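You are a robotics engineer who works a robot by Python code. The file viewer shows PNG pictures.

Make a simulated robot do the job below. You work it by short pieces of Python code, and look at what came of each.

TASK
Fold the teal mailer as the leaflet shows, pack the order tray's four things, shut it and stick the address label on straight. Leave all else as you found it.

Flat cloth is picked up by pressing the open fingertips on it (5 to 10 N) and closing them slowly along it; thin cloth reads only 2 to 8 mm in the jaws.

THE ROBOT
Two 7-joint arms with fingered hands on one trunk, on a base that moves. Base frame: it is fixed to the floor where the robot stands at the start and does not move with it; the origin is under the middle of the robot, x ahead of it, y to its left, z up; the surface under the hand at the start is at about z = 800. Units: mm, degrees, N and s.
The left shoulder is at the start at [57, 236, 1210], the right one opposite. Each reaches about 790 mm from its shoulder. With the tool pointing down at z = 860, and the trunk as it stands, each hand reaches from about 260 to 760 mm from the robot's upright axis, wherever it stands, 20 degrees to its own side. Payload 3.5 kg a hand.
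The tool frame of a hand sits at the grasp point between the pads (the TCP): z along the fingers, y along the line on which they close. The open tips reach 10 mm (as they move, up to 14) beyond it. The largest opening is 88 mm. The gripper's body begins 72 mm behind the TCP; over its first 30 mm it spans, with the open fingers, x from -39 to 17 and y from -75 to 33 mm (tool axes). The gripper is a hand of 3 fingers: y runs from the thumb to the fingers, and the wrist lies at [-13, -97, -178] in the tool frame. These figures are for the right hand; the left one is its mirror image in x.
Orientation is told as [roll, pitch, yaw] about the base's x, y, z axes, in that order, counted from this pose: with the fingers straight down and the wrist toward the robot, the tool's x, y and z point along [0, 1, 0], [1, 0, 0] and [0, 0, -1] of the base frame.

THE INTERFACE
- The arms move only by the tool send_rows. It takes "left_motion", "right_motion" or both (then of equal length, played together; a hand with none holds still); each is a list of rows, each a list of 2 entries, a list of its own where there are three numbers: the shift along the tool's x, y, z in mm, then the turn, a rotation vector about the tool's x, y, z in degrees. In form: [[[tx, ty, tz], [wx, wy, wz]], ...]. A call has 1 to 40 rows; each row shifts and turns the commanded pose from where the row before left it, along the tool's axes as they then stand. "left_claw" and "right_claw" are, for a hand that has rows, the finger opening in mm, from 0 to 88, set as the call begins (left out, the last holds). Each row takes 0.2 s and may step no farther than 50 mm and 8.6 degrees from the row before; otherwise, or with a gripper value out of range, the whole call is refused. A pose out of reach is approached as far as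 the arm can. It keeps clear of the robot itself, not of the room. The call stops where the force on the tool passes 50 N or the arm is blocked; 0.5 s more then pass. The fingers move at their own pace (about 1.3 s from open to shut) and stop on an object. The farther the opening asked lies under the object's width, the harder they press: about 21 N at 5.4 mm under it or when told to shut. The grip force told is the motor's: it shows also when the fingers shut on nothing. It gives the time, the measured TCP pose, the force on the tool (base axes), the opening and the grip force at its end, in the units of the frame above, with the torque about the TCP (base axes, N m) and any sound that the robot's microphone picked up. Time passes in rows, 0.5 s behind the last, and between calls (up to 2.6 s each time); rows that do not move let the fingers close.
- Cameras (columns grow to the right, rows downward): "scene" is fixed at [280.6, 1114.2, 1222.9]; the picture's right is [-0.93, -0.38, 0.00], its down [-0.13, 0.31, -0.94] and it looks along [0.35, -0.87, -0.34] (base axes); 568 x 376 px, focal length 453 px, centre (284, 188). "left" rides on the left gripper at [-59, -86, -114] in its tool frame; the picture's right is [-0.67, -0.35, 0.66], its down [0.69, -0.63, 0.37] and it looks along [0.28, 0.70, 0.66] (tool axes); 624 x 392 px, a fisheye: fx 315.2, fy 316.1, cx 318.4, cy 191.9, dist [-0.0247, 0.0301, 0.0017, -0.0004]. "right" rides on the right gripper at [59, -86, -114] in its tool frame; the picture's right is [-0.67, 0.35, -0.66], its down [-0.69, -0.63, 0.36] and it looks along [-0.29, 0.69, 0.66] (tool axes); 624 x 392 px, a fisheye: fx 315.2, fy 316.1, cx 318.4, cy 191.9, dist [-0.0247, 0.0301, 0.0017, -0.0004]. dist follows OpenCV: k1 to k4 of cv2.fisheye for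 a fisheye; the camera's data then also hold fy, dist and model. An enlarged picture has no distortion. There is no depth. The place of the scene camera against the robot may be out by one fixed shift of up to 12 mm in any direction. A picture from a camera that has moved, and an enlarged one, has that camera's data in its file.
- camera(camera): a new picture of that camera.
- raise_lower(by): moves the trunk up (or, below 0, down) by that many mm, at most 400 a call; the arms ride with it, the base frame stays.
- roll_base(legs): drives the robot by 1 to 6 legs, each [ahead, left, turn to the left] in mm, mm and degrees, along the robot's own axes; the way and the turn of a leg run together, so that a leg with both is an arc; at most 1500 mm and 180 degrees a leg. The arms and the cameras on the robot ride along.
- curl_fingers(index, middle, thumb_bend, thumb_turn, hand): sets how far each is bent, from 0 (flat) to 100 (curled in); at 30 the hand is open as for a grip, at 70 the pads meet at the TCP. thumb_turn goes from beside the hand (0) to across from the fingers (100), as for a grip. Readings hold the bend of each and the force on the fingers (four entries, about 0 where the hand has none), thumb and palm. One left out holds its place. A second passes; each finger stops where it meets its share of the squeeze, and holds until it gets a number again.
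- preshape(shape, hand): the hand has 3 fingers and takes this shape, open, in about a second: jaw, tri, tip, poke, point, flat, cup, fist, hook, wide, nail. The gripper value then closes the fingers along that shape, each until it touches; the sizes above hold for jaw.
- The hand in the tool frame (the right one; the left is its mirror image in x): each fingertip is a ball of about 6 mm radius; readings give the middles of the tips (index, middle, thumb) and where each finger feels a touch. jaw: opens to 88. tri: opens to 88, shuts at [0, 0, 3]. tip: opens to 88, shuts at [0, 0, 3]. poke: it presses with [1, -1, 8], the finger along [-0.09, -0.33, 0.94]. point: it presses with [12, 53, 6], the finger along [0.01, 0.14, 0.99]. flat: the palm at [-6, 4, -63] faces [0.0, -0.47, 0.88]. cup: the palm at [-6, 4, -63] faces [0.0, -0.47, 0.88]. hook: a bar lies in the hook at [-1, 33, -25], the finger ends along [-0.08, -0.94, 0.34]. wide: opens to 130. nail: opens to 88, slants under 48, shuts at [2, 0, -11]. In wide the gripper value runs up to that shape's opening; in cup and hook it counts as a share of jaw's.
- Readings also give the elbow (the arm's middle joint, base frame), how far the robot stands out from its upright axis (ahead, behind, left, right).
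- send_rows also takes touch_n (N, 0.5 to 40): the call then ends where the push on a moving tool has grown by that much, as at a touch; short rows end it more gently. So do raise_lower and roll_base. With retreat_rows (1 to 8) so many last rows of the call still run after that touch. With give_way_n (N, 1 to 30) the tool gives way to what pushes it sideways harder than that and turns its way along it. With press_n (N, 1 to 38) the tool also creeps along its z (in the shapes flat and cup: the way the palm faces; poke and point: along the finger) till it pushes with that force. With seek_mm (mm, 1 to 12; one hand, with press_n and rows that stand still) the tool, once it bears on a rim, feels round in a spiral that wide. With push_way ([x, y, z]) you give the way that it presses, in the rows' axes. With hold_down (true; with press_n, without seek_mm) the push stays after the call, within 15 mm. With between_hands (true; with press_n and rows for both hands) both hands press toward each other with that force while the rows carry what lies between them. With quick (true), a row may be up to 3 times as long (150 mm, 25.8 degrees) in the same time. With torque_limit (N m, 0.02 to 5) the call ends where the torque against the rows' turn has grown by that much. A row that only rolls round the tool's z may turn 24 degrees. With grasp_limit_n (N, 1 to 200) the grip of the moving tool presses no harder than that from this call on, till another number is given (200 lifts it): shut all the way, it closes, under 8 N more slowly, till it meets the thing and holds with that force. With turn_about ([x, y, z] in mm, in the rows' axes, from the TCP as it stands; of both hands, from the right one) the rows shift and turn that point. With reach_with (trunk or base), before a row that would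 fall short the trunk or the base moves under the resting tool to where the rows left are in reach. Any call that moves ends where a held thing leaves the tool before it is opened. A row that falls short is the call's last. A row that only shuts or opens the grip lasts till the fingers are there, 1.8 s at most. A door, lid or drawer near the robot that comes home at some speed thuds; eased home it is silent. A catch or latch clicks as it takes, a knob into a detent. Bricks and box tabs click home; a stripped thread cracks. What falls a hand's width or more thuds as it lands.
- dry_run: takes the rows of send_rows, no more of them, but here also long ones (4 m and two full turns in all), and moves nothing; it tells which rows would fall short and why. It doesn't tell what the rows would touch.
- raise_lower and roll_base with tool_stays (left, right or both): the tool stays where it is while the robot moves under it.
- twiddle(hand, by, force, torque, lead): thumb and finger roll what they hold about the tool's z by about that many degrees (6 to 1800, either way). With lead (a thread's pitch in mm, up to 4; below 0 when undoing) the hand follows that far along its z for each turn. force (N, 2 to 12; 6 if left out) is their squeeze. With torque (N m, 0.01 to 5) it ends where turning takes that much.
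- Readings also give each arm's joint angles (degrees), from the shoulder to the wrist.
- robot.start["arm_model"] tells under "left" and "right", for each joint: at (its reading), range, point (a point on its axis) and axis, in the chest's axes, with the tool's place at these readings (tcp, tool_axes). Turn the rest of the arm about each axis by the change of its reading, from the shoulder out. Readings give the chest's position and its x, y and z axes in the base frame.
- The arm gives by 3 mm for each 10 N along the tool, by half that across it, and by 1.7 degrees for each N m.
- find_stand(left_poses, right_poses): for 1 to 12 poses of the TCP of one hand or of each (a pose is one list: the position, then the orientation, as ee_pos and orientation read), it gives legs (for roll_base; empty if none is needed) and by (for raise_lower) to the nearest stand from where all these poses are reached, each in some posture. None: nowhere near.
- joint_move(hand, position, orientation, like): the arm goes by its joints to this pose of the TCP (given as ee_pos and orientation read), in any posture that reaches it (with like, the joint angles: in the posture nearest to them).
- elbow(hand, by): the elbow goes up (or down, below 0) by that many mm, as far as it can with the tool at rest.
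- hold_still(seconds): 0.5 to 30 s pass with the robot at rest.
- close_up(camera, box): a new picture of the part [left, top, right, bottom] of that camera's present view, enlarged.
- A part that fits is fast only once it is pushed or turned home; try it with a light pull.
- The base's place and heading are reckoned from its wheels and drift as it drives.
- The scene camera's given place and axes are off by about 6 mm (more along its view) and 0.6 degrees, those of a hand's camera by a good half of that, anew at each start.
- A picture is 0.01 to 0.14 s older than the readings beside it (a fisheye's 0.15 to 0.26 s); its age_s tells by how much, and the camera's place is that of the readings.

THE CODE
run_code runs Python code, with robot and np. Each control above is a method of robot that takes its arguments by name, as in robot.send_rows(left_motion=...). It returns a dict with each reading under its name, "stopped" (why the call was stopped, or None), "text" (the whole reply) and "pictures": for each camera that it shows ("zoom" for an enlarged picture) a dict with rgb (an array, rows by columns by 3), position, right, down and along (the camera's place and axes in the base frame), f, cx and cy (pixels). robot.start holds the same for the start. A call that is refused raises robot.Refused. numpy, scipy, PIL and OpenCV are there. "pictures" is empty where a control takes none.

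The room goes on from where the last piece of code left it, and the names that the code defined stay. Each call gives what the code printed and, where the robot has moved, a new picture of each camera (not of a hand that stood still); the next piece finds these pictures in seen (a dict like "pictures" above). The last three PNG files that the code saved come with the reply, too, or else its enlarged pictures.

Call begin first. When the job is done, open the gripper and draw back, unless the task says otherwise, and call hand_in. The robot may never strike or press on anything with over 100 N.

Request:
begin()

```text
The code runs in /workdir/runs/start0.
time: 0.0
left_ee_pos: [455.2, 107.1, 1097.7]
left_orientation: [0.2, 0.1, 0.0]
left_force: [-1.2, -0.1, -0.1]
left_torque: [0.0, 0.0, 0.04]
left_finger_gap: 87.6
left_gripper_force: 0.1
left_shape: jaw
left_bend: [30.0, 30.0, 30.0, 97.0]
left_finger forces: [0.0, 0.0, 0.1, 0.0, 0.1, 0.1]
left_fingertips: [[-4.9, 49.0, 2.3], [8.9, 49.3, 3.2], [0.3, -49.3, 1.0]]
left_joint angles: [77.3, 51.8, -49.3, 123.9, 102.5, -126.3, 122.8]
left_elbow: [317.2, 394.4, 1192.8]
right_ee_pos: [287.8, -496.1, 1006.8]
right_orientation: [0.0, 0.0, 0.1]
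right_force: [-0.1, 0.5, 0.0]
right_torque: [0.03, 0.0, -0.01]
right_finger_gap: 87.7
right_gripper_force: 0.0
right_shape: jaw
right_bend: [30.0, 30.0, 30.0, 97.0]
right_finger forces: [0.0, 0.0, 0.1, 0.0, 0.0, 0.1]
right_fingertips: [[4.4, 48.9, 2.0], [-8.7, 49.9, 3.3], [0.0, -49.4, 0.8]]
right_joint angles: [-23.6, 51.8, 49.1, 127.2, 102.0, -100.5, 32.2]
right_elbow: [-59.5, -485.8, 1049.9]
trunk travel left (down, up): [-275.0, 180.0]
robot x, y, heading: [-0.5, -1.2, -0.4]
stands out: [519.0, 231.0, 461.0, 571.0]
chest position: [-1.2, -0.4, 1197.7]
chest axes: [[0.9961, 0.0001, -0.0884], [0.0, 1.0, 0.001], [0.0884, -0.001, 0.9961]]
at 0 s; pictures: scene, right, left
```

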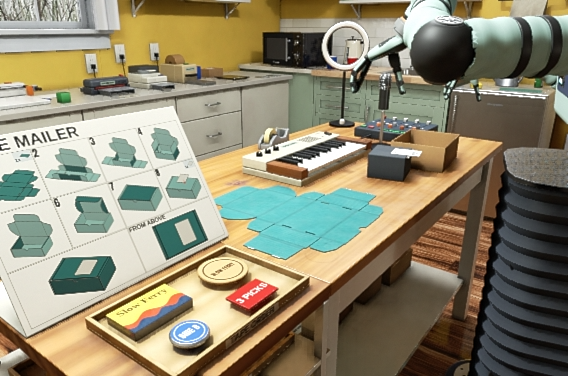

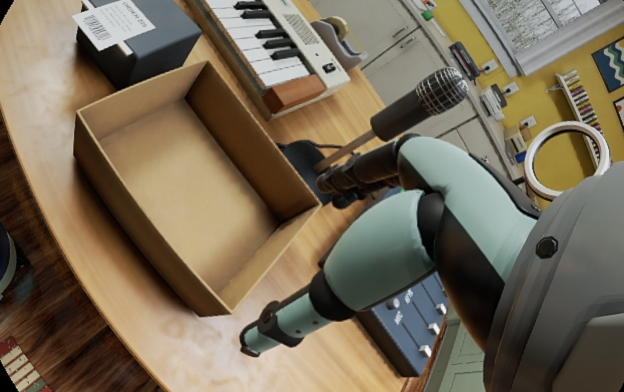

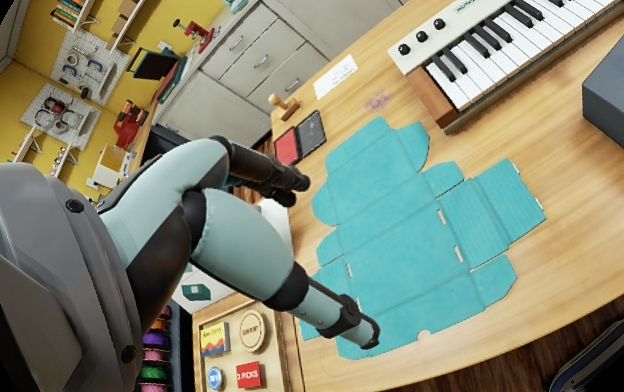

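```python
from PIL import Image
import cv2, json
print(robot.start.keys())
print({k:(v if k!='rgb' else v.shape) for k,v in robot.start['pictures']['scene'].items()})
print({k:(v if k!='rgb' else v.shape) for k,v in robot.start['pictures']['left'].items()})
print(robot.start['arm_model'])
r=robot.close_up(camera='scene',box=[0,100,240,340])
print(r['text']); print({k:(v if k!='rgb' else v.shape) for k,v in r['pictures']['zoom'].items()})
r=robot.close_up(camera='scene',box=[200,150,400,280])
r=robot.close_up(camera='scene',box=[80,230,320,376])
```

```text
dict_keys(['stopped', 'text', 'time', 'left_ee_pos', 'left_orientation', 'left_force', 'left_torque', 'left_finger_gap', 'left_gripper_force', 'left_shape', 'left_bend', 'left_finger forces', 'left_fingertips', 'left_joint angles', 'left_elbow', 'right_ee_pos', 'right_orientation', 'right_force', 'right_torque', 'right_finger_gap', 'right_gripper_force', 'right_shape', 'right_bend', 'right_finger forces', 'right_fingertips', 'right_joint angles', 'right_elbow', 'trunk travel left (down, up)', 'robot x, y, heading', 'stands out', 'chest position', 'chest axes', 'pictures', 'arm_model'])
{'position': array([ 280.6, 1114.2, 1222.9]), 'right': array([-0.9265, -0.3762,  0.    ]), 'down': array([-0.1265,  0.3116, -0.9418]), 'along': array([ 0.3543, -0.8726, -0.3363]), 'f': 452.8, 'cx': 284.0, 'cy': 188.0, 'age_s': 0.083, 'rgb': (376, 568, 3)}
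{'position': array([ 369.1,   46.7, 1212.3]), 'right': array([-0.3494, -0.6687, -0.6563]), 'down': array([-0.6299,  0.6862, -0.3639]), 'along': array([ 0.6937,  0.2861, -0.661 ]), 'f': 315.2, 'cx': 318.4, 'cy': 191.9, 'fy': 316.1, 'dist': array([-0.0247,  0.0301,  0.0017, -0.0004]), 'model': 'fisheye', 'age_s': 0.185, 'rgb': (392, 624, 3)}
{'left': {'at': [77.25, 51.82, -49.31, 123.91, 102.48, -126.27, 122.76], 'range': [[-66.0, 170.0], [-23.0, 147.0], [-147.0, 147.0], [2.0, 144.0], [-164.0, 164.0], [-164.0, 164.0], [-172.0, 172.0]], 'point': [[38.0, 174.2, 0.9], [57.4, 237.0, 15.7], [129.9, 290.9, 15.2], [315.4, 394.8, 23.9], [345.5, 309.2, 54.7], [349.4, 122.6, 109.2], [386.3, 122.5, 68.3]], 'axis': [[0.0004, -0.9556, -0.2946], [0.2192, -0.2873, 0.9324], [-0.8026, -0.5965, 0.0049], [0.1956, -0.2708, -0.9426], [-0.0199, 0.9598, -0.2799], [-0.8755, 0.4686, -0.1178], [-0.6706, 0.0009, 0.7418]], 'slides': [False, False, False, False, False, False, False], 'tcp': [461.7, 109.7, -59.3], 'tool_axes': [[0.0002, 1.0, -0.0011], [0.996, -0.0001, 0.0891], [0.0891, -0.0011, -0.996]]}, 'right': {'at': [-23.59, 51.83, 49.13, 127.23, 102.0, -100.53, 32.21], 'range': [[-66.0, 170.0], [-23.0, 147.0], [-147.0, 147.0], [2.0, 144.0], [-164.0, 164.0], [-164.0, 164.0], [-172.0, 172.0]], 'point': [[38.0, -171.8, 1.2], [30.0, -238.7, 2.9], [0.3, -307.9, -47.0], [-46.6, -485.5, -154.4], [33.6, -510.8, -108.4], [191.6, -506.6, 4.8], [228.5, -506.6, -36.0]], 'axis': [[-0.0006, -0.955, 0.2965], [-0.917, 0.1187, 0.3807], [-0.3285, -0.7663, -0.5521], [-0.5454, -0.3234, 0.7733], [0.8127, 0.0217, 0.5822], [0.6784, -0.7322, -0.0606], [0.6707, -0.0004, -0.7418]], 'slides': [False, False, False, False, False, False, False], 'tcp': [304.0, -494.0, -163.7], 'tool_axes': [[-0.0008, 1.0, -0.0012], [0.996, 0.0009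, 0.0892], [0.0892, -0.0011, -0.996]]}}
1.57 times; it has an f, cx and cy of its own
{'position': array([ 280.6, 1114.2, 1222.9]), 'right': array([-0.9265, -0.3762,  0.    ]), 'down': array([-0.1265,  0.3116, -0.9418]), 'along': array([ 0.3543, -0.8726, -0.3363]), 'f': 709.3, 'cx': 444.9, 'cy': 137.9, 'age_s': 0.083, 'rgb': (376, 568, 3)}
at 0 s; pictures: 002_zoom.png, 003_zoom.png, 004_zoom.png
```

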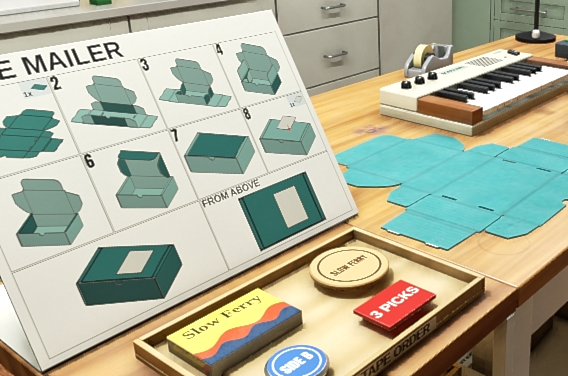

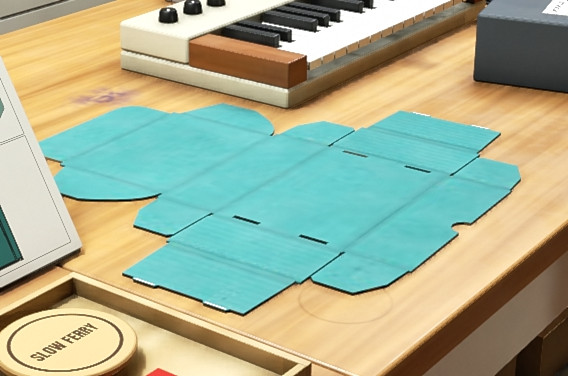

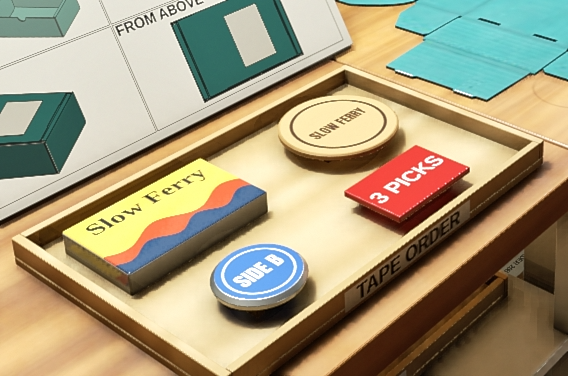

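```python
r=robot.close_up(camera='scene',box=[0,135,100,205])
r=robot.close_up(camera='scene',box=[95,120,205,205])
r=robot.close_up(camera='scene',box=[0,180,130,265])
```

```text
at 0 s; pictures: 005_zoom.png, 006_zoom.png, 007_zoom.png
```

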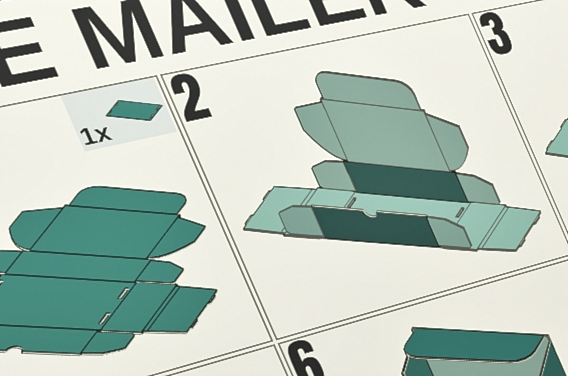

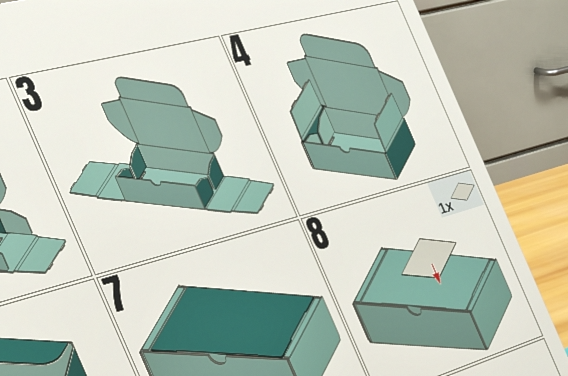

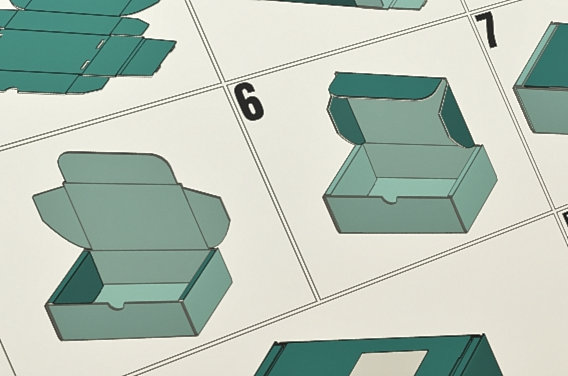

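```python
r=robot.close_up(camera='scene',box=[110,165,230,270])
r=robot.close_up(camera='scene',box=[340,115,470,195])
r=robot.close_up(camera='right',box=[50,0,220,110])
```

```text
at 0 s; pictures: 008_zoom.png, 009_zoom.png, 010_zoom.png
```

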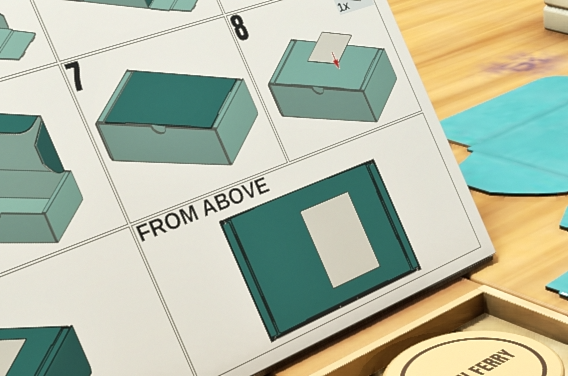

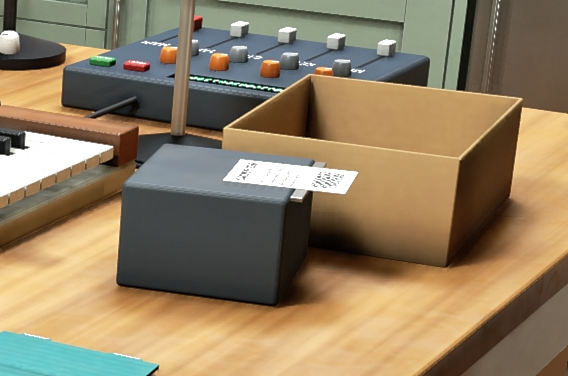

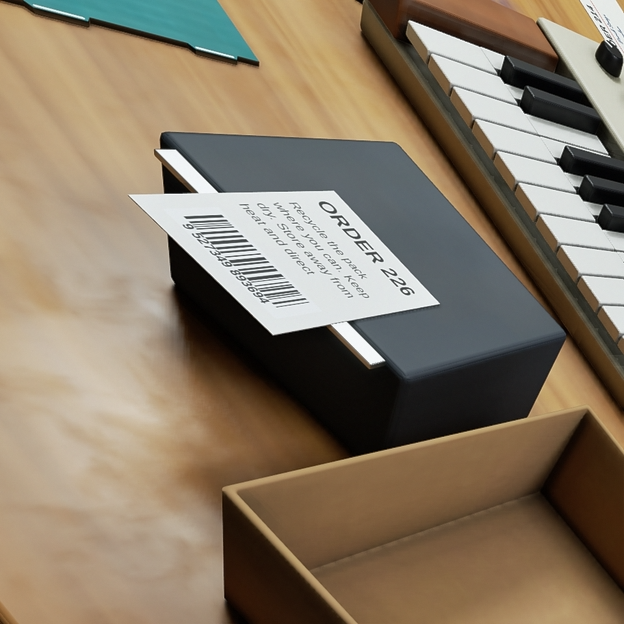

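```python
from scipy.spatial.transform import Rotation as Rot
R0=np.array([[0,1,0],[1,0,0],[0,0,-1.]]).T
def ori2R(o): return Rot.from_euler('xyz',o,degrees=True).as_matrix()@R0
def R2ori(R): return Rot.from_matrix(R@R0.T).as_euler('xyz',degrees=True)
def proj(c,P):
    P=np.asarray(P,float); d=P-c['position']
    x=d@c['right']; y=d@c['down']; z=d@c['along']
    if c.get('model')=='fisheye':
        r=np.hypot(x,y)+1e-9; th=np.arctan2(r,z); k=c['dist']
        td=th*(1+k[0]*th**2+k[1]*th**4+k[2]*th**6+k[3]*th**8)
        return np.stack([c['cx']+c['f']*td*x/r, c['cy']+c['fy']*td*y/r],-1)
    z=np.where(z>1e-3,z,1e-3)
    return np.stack([c['cx']+c['f']*x/z, c['cy']+c.get('fy',c['f'])*y/z],-1)
def ray(c,u,v):
    x=(u-c['cx'])/c['f']; y=(v-c['cy'])/c.get('fy',c['f'])
    if c.get('model')=='fisheye':
        td=np.hypot(x,y)+1e-12; th=td; k=c['dist']
        for i in range(20):
            th=th-(th*(1+k[0]*th**2+k[1]*th**4+k[2]*th**6+k[3]*th**8)-td)/(1+3*k[0]*th**2+5*k[1]*th**4+7*k[2]*th**6+9*k[3]*th**8)
        d=np.sin(th)*(x/td*c['right']+y/td*c['down'])+np.cos(th)*c['along']
    else: d=x*c['right']+y*c['down']+c['along']
    return d/np.linalg.norm(d)
def onz(c,u,v,z):
    d=ray(c,u,v); return c['position']+d*(z-c['position'][2])/d[2]
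def tri(obs):
    A=np.zeros((3,3)); b=np.zeros(3)
    for c,u,v in obs:
        d=ray(c,u,v); M=np.eye(3)-np.outer(d,d); A+=M; b+=M@c['position']
    P=np.linalg.solve(A,b)
    return P,[np.round(np.linalg.norm(np.cross(P-c['position'],ray(c,u,v))),1) for c,u,v in obs]
def ortho(c,xr,yr,z,s=2.0,grid=50,name=None):
    # picture: up = +x, left = +y
    H=int((xr[1]-xr[0])*s); W=int((yr[1]-yr[0])*s)
    X=xr[1]-(np.arange(H)+.5)/s; Y=yr[1]-(np.arange(W)+.5)/s
    XX,YY=np.meshgrid(X,Y,indexing='ij'); P=np.stack([XX,YY,np.full_like(XX,z)],-1)
    uv=proj(c,P).astype(np.float32)-0.5
    im=cv2.remap(c['rgb'],uv[...,0],uv[...,1],cv2.INTER_CUBIC)
    im=np.ascontiguousarray(im)
    if grid:
        ov=im.copy()
        for x in range(int(np.ceil(xr[0]/grid)*grid),int(xr[1]),grid):
            r=int((xr[1]-x)*s); cv2.line(ov,(0,r),(W,r),(255,255,255),1); cv2.putText(im,str(x),(2,r-2),0,0.4,(255,0,0),1);cv2.putText(ov,str(x),(2,r-2),0,0.4,(255,0,0),1)
        for y in range(int(np.ceil(yr[0]/grid)*grid),int(yr[1]),grid):
            r=int((yr[1]-y)*s); cv2.line(ov,(r,0),(r,H),(255,255,255),1); cv2.putText(im,str(y),(r+2,12),0,0.4,(255,0,0),1);cv2.putText(ov,str(y),(r+2,12),0,0.4,(255,0,0),1)
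        im=cv2.addWeighted(im,0.7,ov,0.3,0)
    if name: Image.fromarray(im).save(name)
    return im
S0=robot.start['pictures']
ortho(S0['scene'],(200,900),(-600,750),800,0.9,100,'o1.png')
ortho(S0['left'],(250,750),(-250,350),800,1.6,50,'o2.png');
```

```text
at 0 s; pictures: o1.png, o2.png
```

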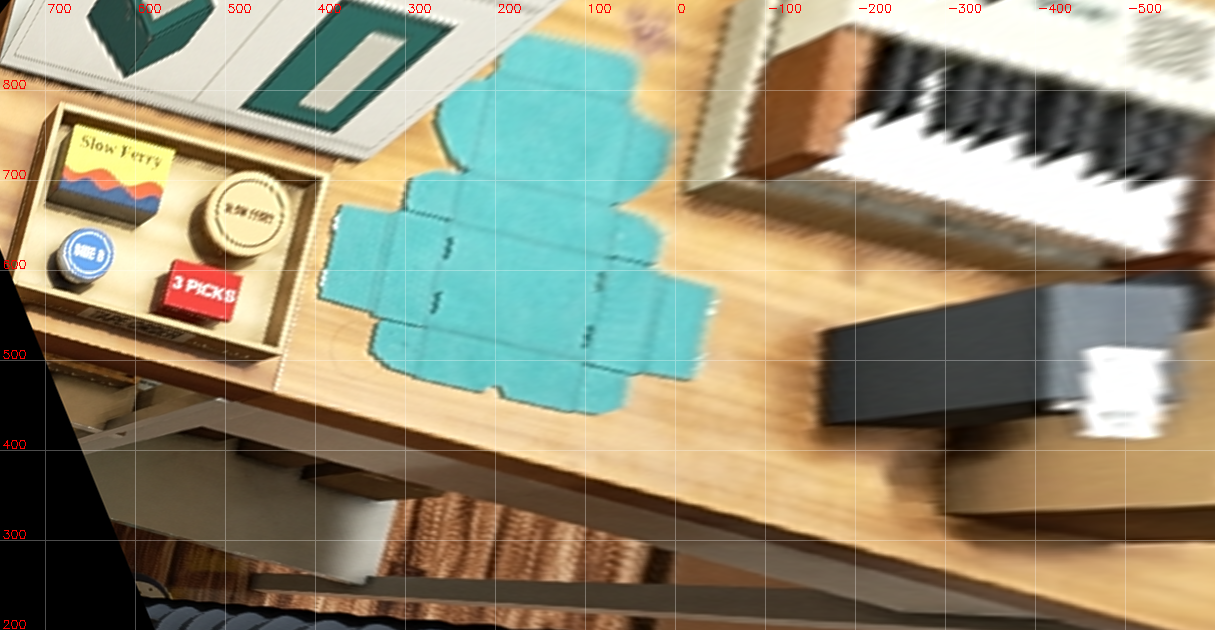

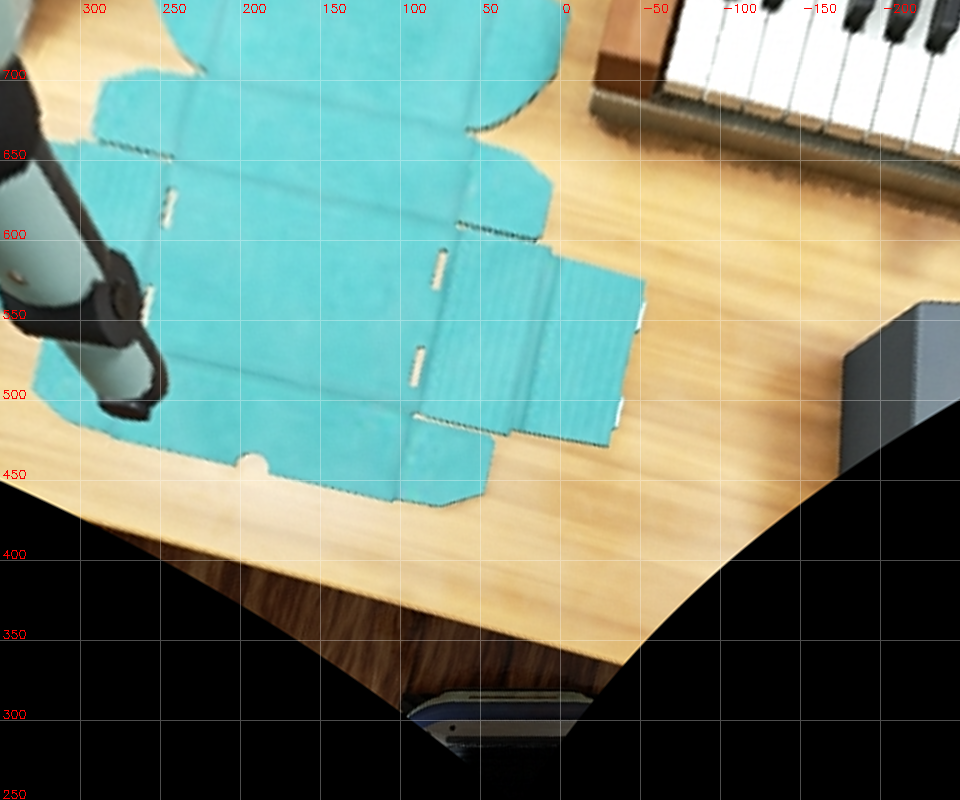

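```python
from scipy.spatial.transform import Slerp
np.set_printoptions(precision=1,suppress=True,linewidth=160)
ST={'r':robot.start}
CMD={}
def meas(h,r=None):
    r=r or ST['r']; return np.array(r[h+'_ee_pos'],float),ori2R(r[h+'_orientation'])
for h in('left','right'): CMD[h]=meas(h)
def upd(r,sync=()):
    if 'left_ee_pos' in r: ST['r']=r
    for h in sync: CMD[h]=meas(h)
    return r
def rows_for(p,R,wps,step=35,astep=7,n=None):
    rows=[]
    for k,(p1,R1) in enumerate(wps):
        p1=np.array(p1,float)
        if R1 is None: R1=R
        w=Rot.from_matrix(R.T@R1).as_rotvec(); a=np.degrees(np.linalg.norm(w))
        m=n[k] if n is not None else max(1,int(np.ceil(max(np.linalg.norm(p1-p)/step,a/astep))))
        dp=(p1-p)/m; dR=Rot.from_rotvec(w/m).as_matrix()
        for i in range(m):
            rows.append([(R.T@dp).round(3).tolist(),np.degrees(w/m).round(4).tolist()]); R=R@dR
        p=p1; R=R1
    return rows,(p,R)
def brief(r,hs=('left','right')):
    s=f"t={r.get('time')} stop={r.get('stopped')}"
    for h in hs:
        s+=f"\n {h}: p={r[h+'_ee_pos']} o={r[h+'_orientation']} F={r[h+'_force']} gap={r[h+'_finger_gap']} gf={r[h+'_gripper_force']} ff={r[h+'_finger forces']}"
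    for k in r:
        if 'sound' in k or 'heard' in k: s+=f"\n {k}: {r[k]}"
    print(s)
def go(h,*wps,step=35,astep=7,claw=None,quiet=False,**kw):
    wps=[(w if isinstance(w,tuple) else (w,None)) for w in wps]
    rows,end=rows_for(*CMD[h],wps,step,astep)
    for i in range(0,len(rows),40):
        a={h+'_motion':rows[i:i+40]}
        if claw is not None: a[h+'_claw']=claw
        r=upd(robot.send_rows(**a,**kw))
        if r['stopped']: break
    if r['stopped'] or 'press_n' in kw or 'give_way_n' in kw: CMD[h]=meas(h)
    else: CMD[h]=end
    if not quiet or r['stopped']: brief(r,(h,))
    return r
r=go('left',([470,130,1010],ori2R([0,20,-12])))
print(r['text'])
```

```text
t=2.0 stop=None
 left: p=[468.4, 131.2, 1010.9] o=[-0.3, 19.8, -12.0] F=[0.2, -0.4, 0.0] gap=87.6 gf=0.0 ff=[0.0, 0.0, 0.1, 0.1, 0.0, 0.0]
time: 2.0
left_ee_pos: [468.4, 131.2, 1010.9]
left_orientation: [-0.3, 19.8, -12.0]
left_force: [0.2, -0.4, 0.0]
left_torque: [-0.01, 0.01, 0.0]
left_finger_gap: 87.6
left_gripper_force: 0.0
left_shape: jaw
left_bend: [30.0, 30.0, 30.0, 97.0]
left_finger forces: [0.0, 0.0, 0.1, 0.1, 0.0, 0.0]
left_fingertips: [[-4.9, 49.0, 2.3], [8.9, 49.3, 3.2], [0.3, -49.3, 1.0]]
left_joint angles: [65.2, 47.6, -45.4, 107.8, 105.5, -119.1, 92.2]
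left_elbow: [306.5, 393.4, 1133.8]
right_ee_pos: [287.6, -496.5, 1007.1]
right_orientation: [0.0, 0.1, 0.1]
right_force: [-0.2, 0.4, 0.5]
right_torque: [-0.01, 0.01, -0.01]
right_finger_gap: 87.7
right_gripper_force: 0.2
right_shape: jaw
right_bend: [30.0, 30.0, 30.0, 97.0]
right_finger forces: [0.1, 0.1, 0.0, 0.0, 0.0, 0.1]
right_fingertips: [[4.4, 48.9, 2.0], [-8.7, 49.9, 3.3], [0.0, -49.4, 0.8]]
right_joint angles: [-23.7, 52.0, 49.4, 127.2, 102.3, -100.6, 32.2]
right_elbow: [-59.5, -485.8, 1049.9]
left joints allow a turn about the tool's z of: [100.0, -100.0]
trunk travel left (down, up): [-275.0, 180.0]
robot x, y, heading: [-0.5, -1.2, -0.4]
stands out: [541.0, 231.0, 464.0, 571.0]
chest position: [-1.6, -2.6, 1198.0]
chest axes: [[0.996, 0.0001, -0.0892], [0.0, 1.0, 0.0009], [0.0892, -0.0009, 0.996]]
at 2 s; pictures: scene, left
```

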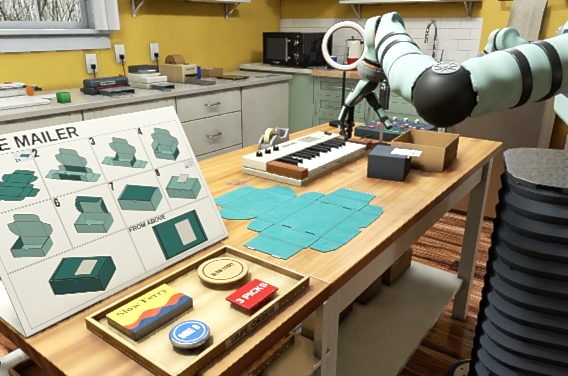

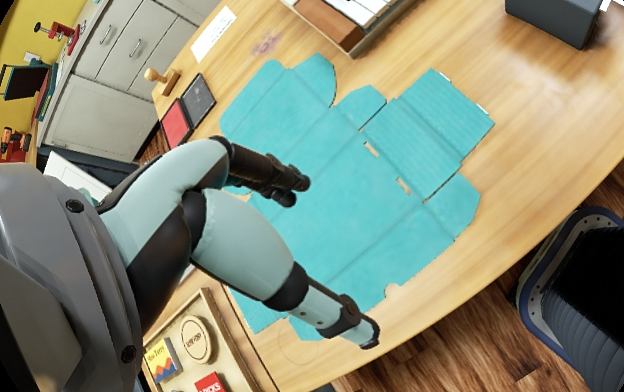

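```python
L1=seen['left']
ortho(L1,(330,880),(-120,440),800,1.8,50,'o1.png')
ortho(L1,(-300,500),(-400,400),200,0.8,100,'o2.png')
r=robot.close_up(camera='scene',box=[250,180,568,376])
```

```text
at 2 s; pictures: o1.png, o2.png
```

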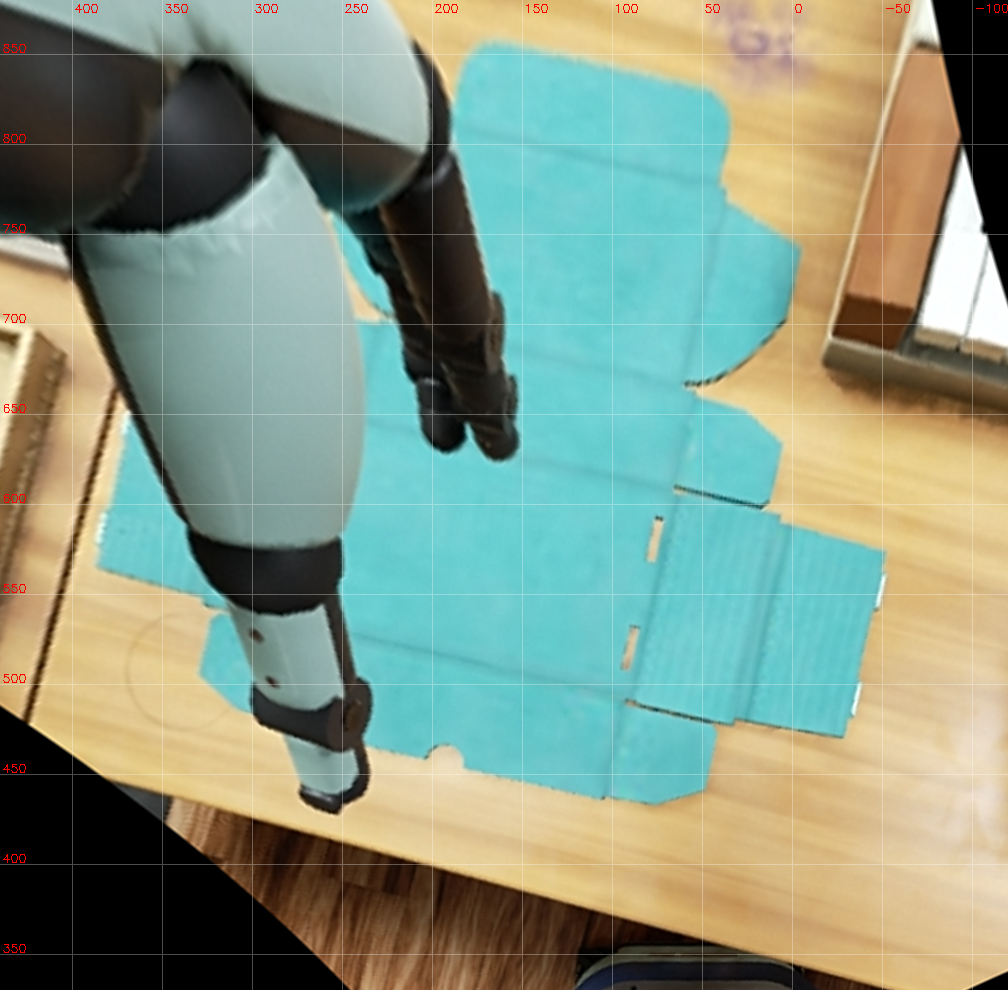

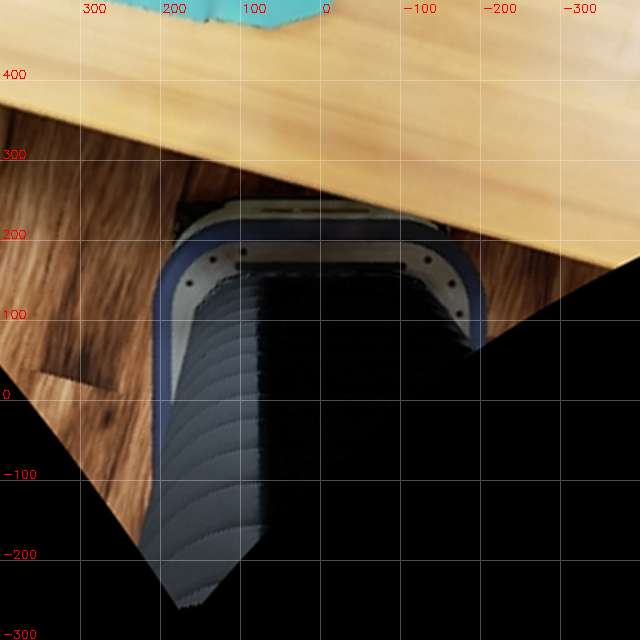

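```python
r=go('right',([300,-400,1080],ori2R([0,0,0])))
r=go('left',([400,200,1050],ori2R([0,0,0])))
r=upd(robot.roll_base(legs=[[0,0,-11.5]]),('left','right')); print(r['robot x, y, heading'],r['stopped'])
x,y,a=r['robot x, y, heading']; a=np.radians(a); d=np.array([106-x,264-y])
leg=[float(d@[np.cos(a),np.sin(a)]),float(d@[-np.sin(a),np.cos(a)]),0]; print(leg)
r=upd(robot.roll_base(legs=[leg]),('left','right')); print(r['text'])
```

```text
t=3.8 stop=None
 right: p=[302.4, -400.9, 1082.2] o=[0.0, 0.1, 0.0] F=[-0.1, 0.4, -0.2] gap=87.7 gf=0.0 ff=[0.1, 0.0, 0.0, 0.1, 0.0, 0.0]
t=5.1 stop=None
 left: p=[398.8, 201.0, 1050.3] o=[-0.3, -0.2, -0.3] F=[-0.2, -0.3, 0.2] gap=87.6 gf=0.1 ff=[0.0, 0.0, 0.0, 0.0, 0.0, 0.0]
[-1.5, -1.8, -11.7] None
[51.3655890360788, 282.07705731409044, 0]
time: 8.8
left_ee_pos: [536.8, 374.2, 1050.6]
left_orientation: [-0.2, -0.1, -12.1]
left_force: [0.8, 0.5, 0.6]
left_torque: [0.01, 0.01, 0.01]
left_finger_gap: 87.6
left_gripper_force: 0.0
left_shape: jaw
left_bend: [30.0, 30.0, 30.0, 97.0]
left_finger forces: [0.0, 0.1, 0.0, 0.1, 0.0, 0.0]
left_fingertips: [[-4.9, 49.0, 2.3], [8.9, 49.3, 3.2], [0.3, -49.3, 1.0]]
left_joint angles: [53.9, 69.7, -36.2, 141.4, 94.5, -115.5, 112.4]
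left_elbow: [422.4, 687.9, 1164.4]
right_ee_pos: [319.7, -195.0, 1082.2]
right_orientation: [0.0, 0.2, -11.8]
right_force: [0.2, 0.7, 0.3]
right_torque: [0.04, -0.01, 0.0]
right_finger_gap: 87.7
right_gripper_force: 0.1
right_shape: jaw
right_bend: [30.0, 30.0, 30.0, 97.0]
right_finger forces: [0.0, 0.0, 0.0, 0.0, 0.0, 0.1]
right_fingertips: [[4.4, 48.9, 2.0], [-8.7, 49.9, 3.3], [0.0, -49.4, 0.8]]
right_joint angles: [-24.6, 71.5, 51.9, 140.4, 109.8, -100.4, 61.2]
right_elbow: [-30.3, -256.8, 1136.2]
trunk travel left (down, up): [-275.0, 180.0]
robot x, y, heading: [106.0, 258.0, -11.9]
stands out: [462.0, 249.0, 554.0, 597.0]
chest position: [103.4, 257.6, 1198.9]
chest axes: [[0.9748, -0.2046, -0.0884], [0.2054, 0.9787, -0.0009], [0.0867, -0.0172, 0.9961]]
at 9 s; pictures: scene, right, left
```

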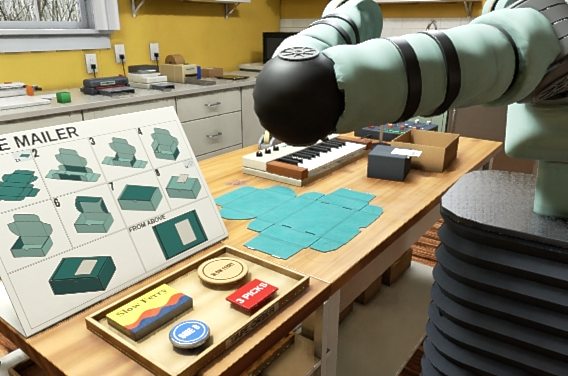

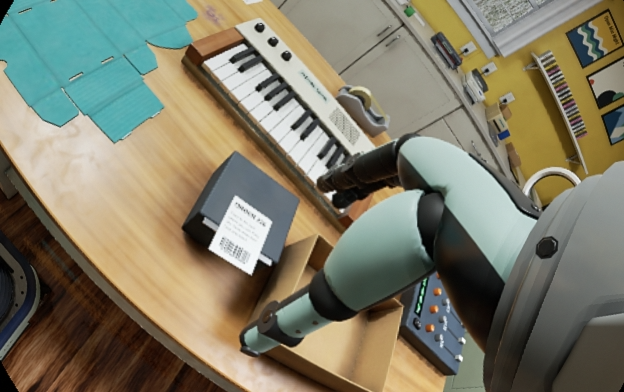

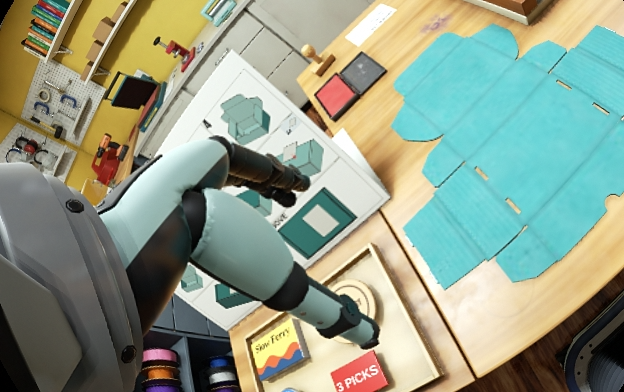

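```python
WO=np.array([568.,167.,800.]); WA=-11.8
def Rz(a): return Rot.from_euler('z',a,degrees=True).as_matrix()
def Rx(a): return Rot.from_euler('x',a,degrees=True).as_matrix()
def Ry(a): return Rot.from_euler('y',a,degrees=True).as_matrix()
def w2b(p): return WO+Rz(WA)@np.asarray(p,float)
def b2w(p): return Rz(WA).T@(np.asarray(p,float)-WO)
def camW(c):
    c=dict(c); M=Rz(WA).T
    c['position']=b2w(c['position'])
    for k in('right','down','along'): c[k]=M@np.asarray(c[k])
    return c
def zoom(cam,box):
    return camW(robot.close_up(camera=cam,box=[int(b) for b in box])['pictures']['zoom'])
def pic(cam): return camW(robot.camera(camera=cam)['pictures'][cam])
def save(c,name): Image.fromarray(c['rgb'] if isinstance(c,dict) else c).save(name)
zl=zoom('left',[370,20,624,300])
save(zl,'a.png')
ortho(zl,(-140,300),(-240,240),2,2.2,20,'o1.png')
ortho(camW(seen['right']),(-140,300),(-240,240),2,2.2,20,'o2.png');
```

```text
at 9 s; pictures: a.png, o1.png, o2.png
```

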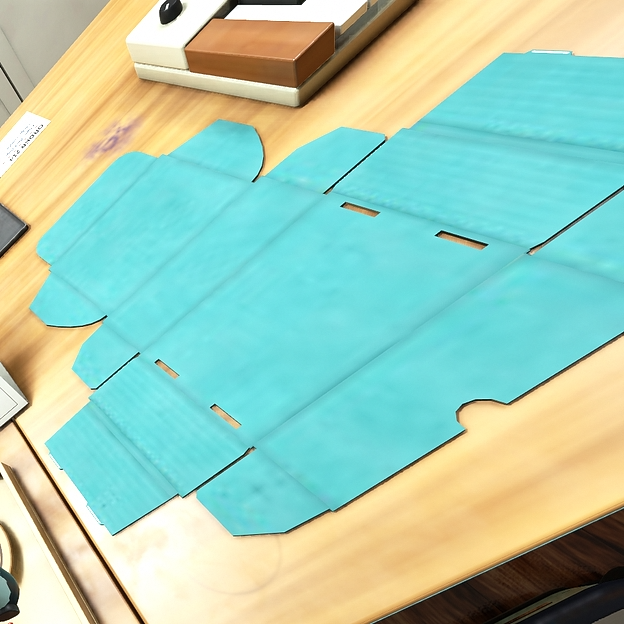

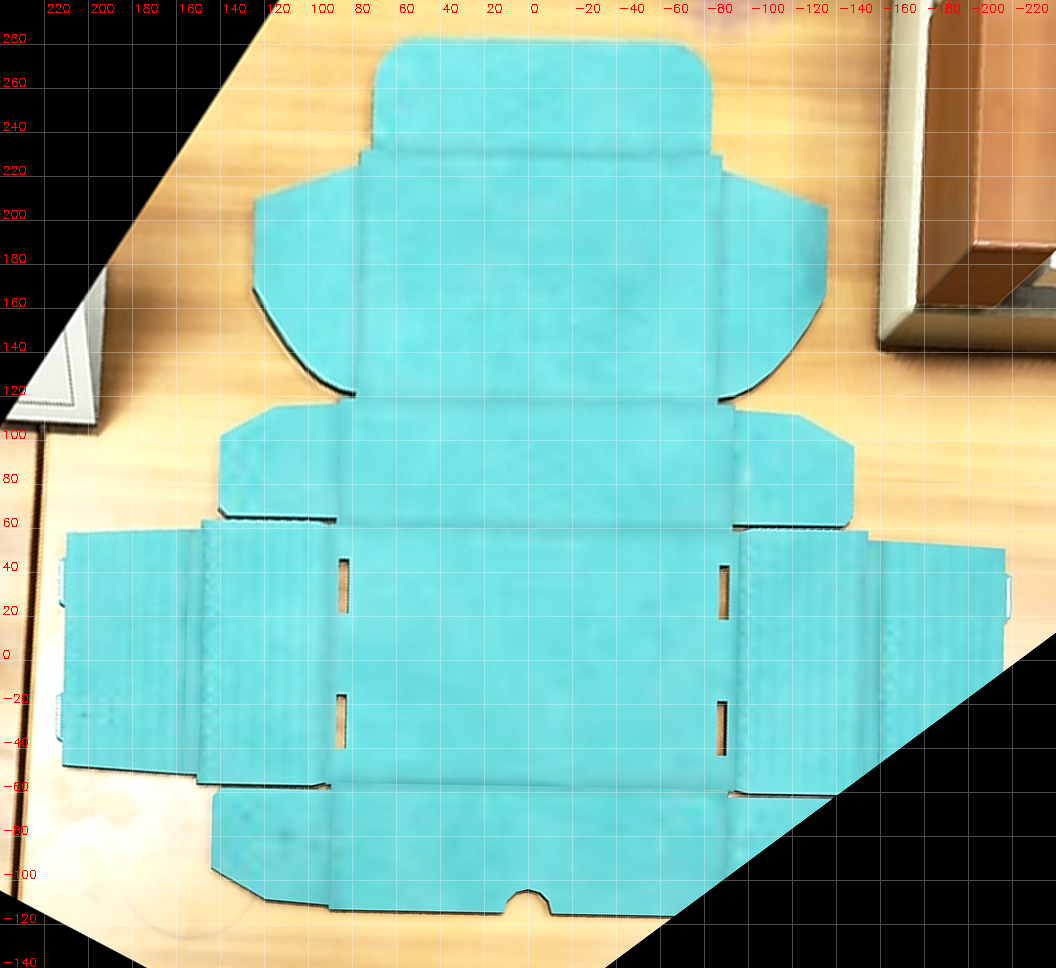

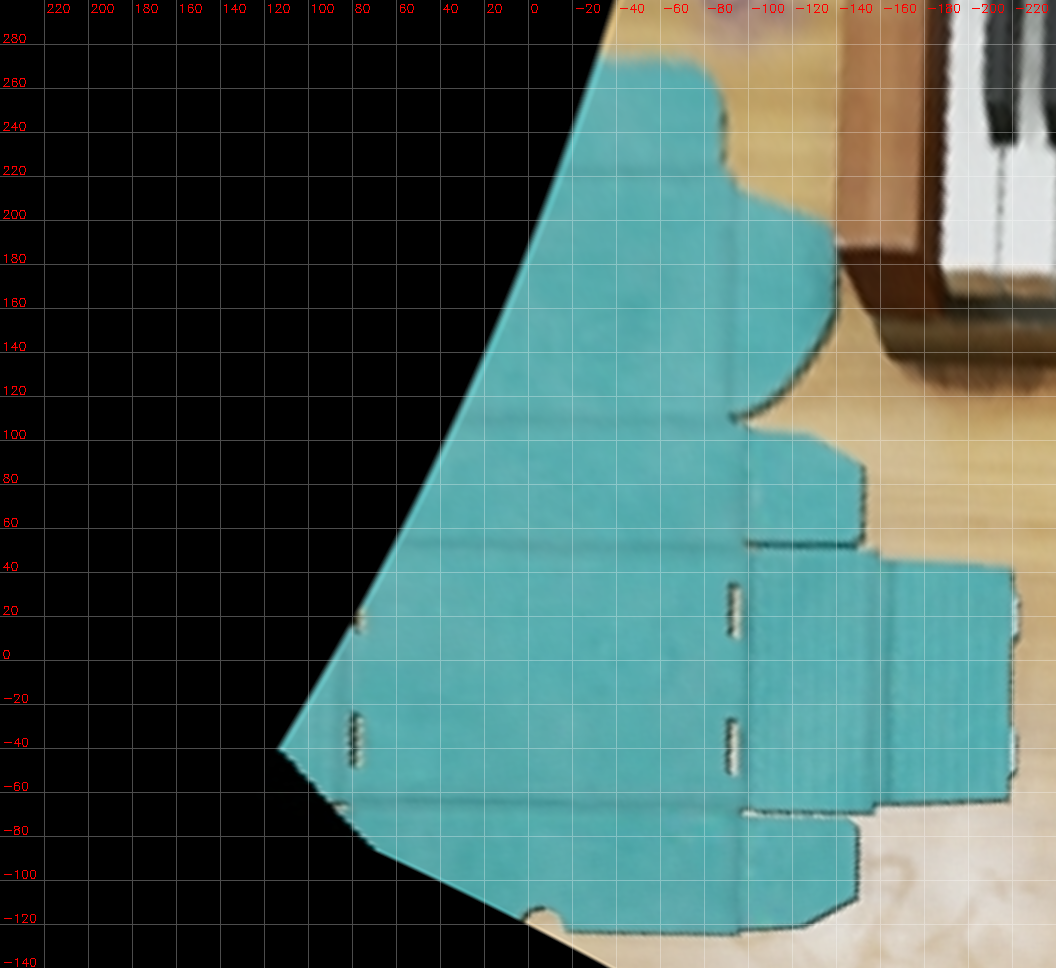

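```python
def PW(p,o): return (w2b(p), Rz(WA)@(ori2R(o) if np.ndim(o)==1 else o))
def mw(h,r=None):
    p,R=meas(h,r); return b2w(p),Rz(WA).T@R
def cw(h):
    p,R=CMD[h]; return b2w(p),Rz(WA).T@R
def tips(h,r=None):
    r=r or ST['r']; p,R=mw(h,r); return p+np.array(r[h+'_fingertips'])@R.T
def brief(r,hs=('left','right')):
    s=f"t={r.get('time')} stop={r.get('stopped')}"
    for h in hs:
        p,R=mw(h,r)
        s+=f"\n {h}: p={p} o={R2ori(R)} F={Rz(WA).T@np.array(r[h+'_force'])} gap={r[h+'_finger_gap']} gf={r[h+'_gripper_force']} ff={r[h+'_finger forces']}"
    known=set(robot.start.keys())
    for k in r:
        if k not in known and 'joints allow' not in k: s+=f"\n  {k}: {r[k]}"
    print(s)
def gw(h,*wps,**kw):
    out=[]
    for w in wps:
        if isinstance(w,tuple): out.append(PW(*w))
        else: out.append((w2b(w),None))
    return go(h,*out,**kw)
CAL=[]
def calshot(h):
    r=robot.hold_still(seconds=0.5); upd(r)
    c=pic(h); CAL.append((h,c,mw(h,r))); return c
calshot('left')
for p,o in [([-40,110,170],[0,15,0]),([-60,60,130],[0,25,15]),([-20,90,150],[0,10,-35]),([-40,170,150],[-10,10,-30]),([0,40,200],[0,30,40])]:
    gw('left',(p,o)); calshot('left')
gw('left',([-60,230,220],[0,0,0]))
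for p,o in [([-40,-110,170],[0,15,0]),([-60,-60,130],[0,25,-15]),([-20,-90,150],[0,10,35]),([-40,-170,150],[10,10,30]),([0,-40,200],[0,30,-40])]:
    gw('right',(p,o)); calshot('right')
gw('right',([-60,-200,200],[0,0,0]))
ims=[cv2.resize(c['rgb'],(416,261)) for h,c,_ in CAL]+[np.zeros((261,416,3),np.uint8)]
save(np.vstack([np.hstack(ims[i:i+3]) for i in range(0,12,3)]),'a.png')
```

```text
t=10.7 stop=None
 left: p=[-41.3 109.4 169.6] o=[ 0.  15.  -0.3] F=[-0.   0.2 -0.4] gap=87.6 gf=0.1 ff=[0.0, 0.0, 0.1, 0.1, 0.0, 0.1]
t=12.3 stop=None
 left: p=[-59.1  58.1 129. ] o=[-0.1 25.  15. ] F=[ 0.5 -0.6 -0.5] gap=87.6 gf=0.2 ff=[0.0, 0.0, 0.1, 0.1, 0.0, 0.0]
t=14.7 stop=None
 left: p=[-17.7  88.7 151. ] o=[  0.    9.8 -35.1] F=[-0.4 -0.3 -0.6] gap=87.6 gf=0.1 ff=[0.1, 0.0, 0.0, 0.0, 0.0, 0.0]
t=16.2 stop=None
 left: p=[-37.3 167.5 148.7] o=[-10.    9.8 -30. ] F=[0.3 0.4 0.3] gap=87.6 gf=0.0 ff=[0.0, 0.0, 0.0, 0.0, 0.0, 0.0]
t=19.8 stop=None
 left: p=[ -1.1  36.2 198.9] o=[ 0.  30.1 39.8] F=[-0.2 -0.6 -0.5] gap=87.6 gf=0.0 ff=[0.1, 0.0, 0.0, 0.0, 0.1, 0.0]
t=22.9 stop=None
 left: p=[-62.3 227.  220.5] o=[ 0.1  0.  -0.3] F=[-0.1 -0.2  0.1] gap=87.6 gf=0.1 ff=[0.1, 0.0, 0.0, 0.1, 0.1, 0.1]
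t=25.7 stop=None
 right: p=[ -74.2 -185.6  195.9] o=[ 0.2 11.4  0.2] F=[ 0.2  0.9 -0.4] gap=87.7 gf=0.0 ff=[0.0, 0.1, 0.0, 0.0, 0.0, 0.0]
  right hand out of reach, approached as far as the arm can: row 8 (row 8: joint 1, 2 at its end (1 is at the shoulder); short by 15.0 mm and 1.0 degrees)
t=27.0 stop=None
 right: p=[ -73.  -185.5  195.5] o=[ 0.2 11.4  0.2] F=[-0.5 -0.6 -0.1] gap=87.7 gf=0.0 ff=[0.0, 0.0, 0.1, 0.0, 0.1, 0.1]
  right hand out of reach, approached as far as the arm can: row 1 (row 1: joint 1, 2 at its end (1 is at the shoulder); short by 22.0 mm and 6.0 degrees)
t=29.6 stop=None
 right: p=[ -32.7 -203.5  226.9] o=[-10.3   0.9  48.6] F=[-0.3 -0.5  0. ] gap=87.7 gf=0.1 ff=[0.0, 0.0, 0.0, 0.1, 0.1, 0.0]
t=31.4 stop=None
 right: p=[ -33.9 -284.8  224.2] o=[ 0.6  0.1 44.1] F=[ 0.1 -0.5  0.1] gap=87.7 gf=0.1 ff=[0.0, 0.0, 0.0, 0.0, 0.0, 0.0]
t=34.2 stop=None
 right: p=[ -38.9 -168.4  270.9] o=[  6.5  15.6 -14.9] F=[-0.3  0.6 -0.6] gap=87.7 gf=0.1 ff=[0.0, 0.1, 0.0, 0.0, 0.1, 0.0]
  right hand out of reach, approached as far as the arm can: row 9 (row 9: joint 1, 2 at its end (1 is at the shoulder); short by 3.0 mm and 1.0 degrees)
t=36.7 stop=None
 right: p=[ -31.1 -339.7  264.9] o=[ -4.3 -15.3  23.1] F=[-0.1  0.1  0. ] gap=87.7 gf=0.0 ff=[0.1, 0.0, 0.0, 0.0, 0.1, 0.1]
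at 37 s; pictures: scene, right, left, a.png
```

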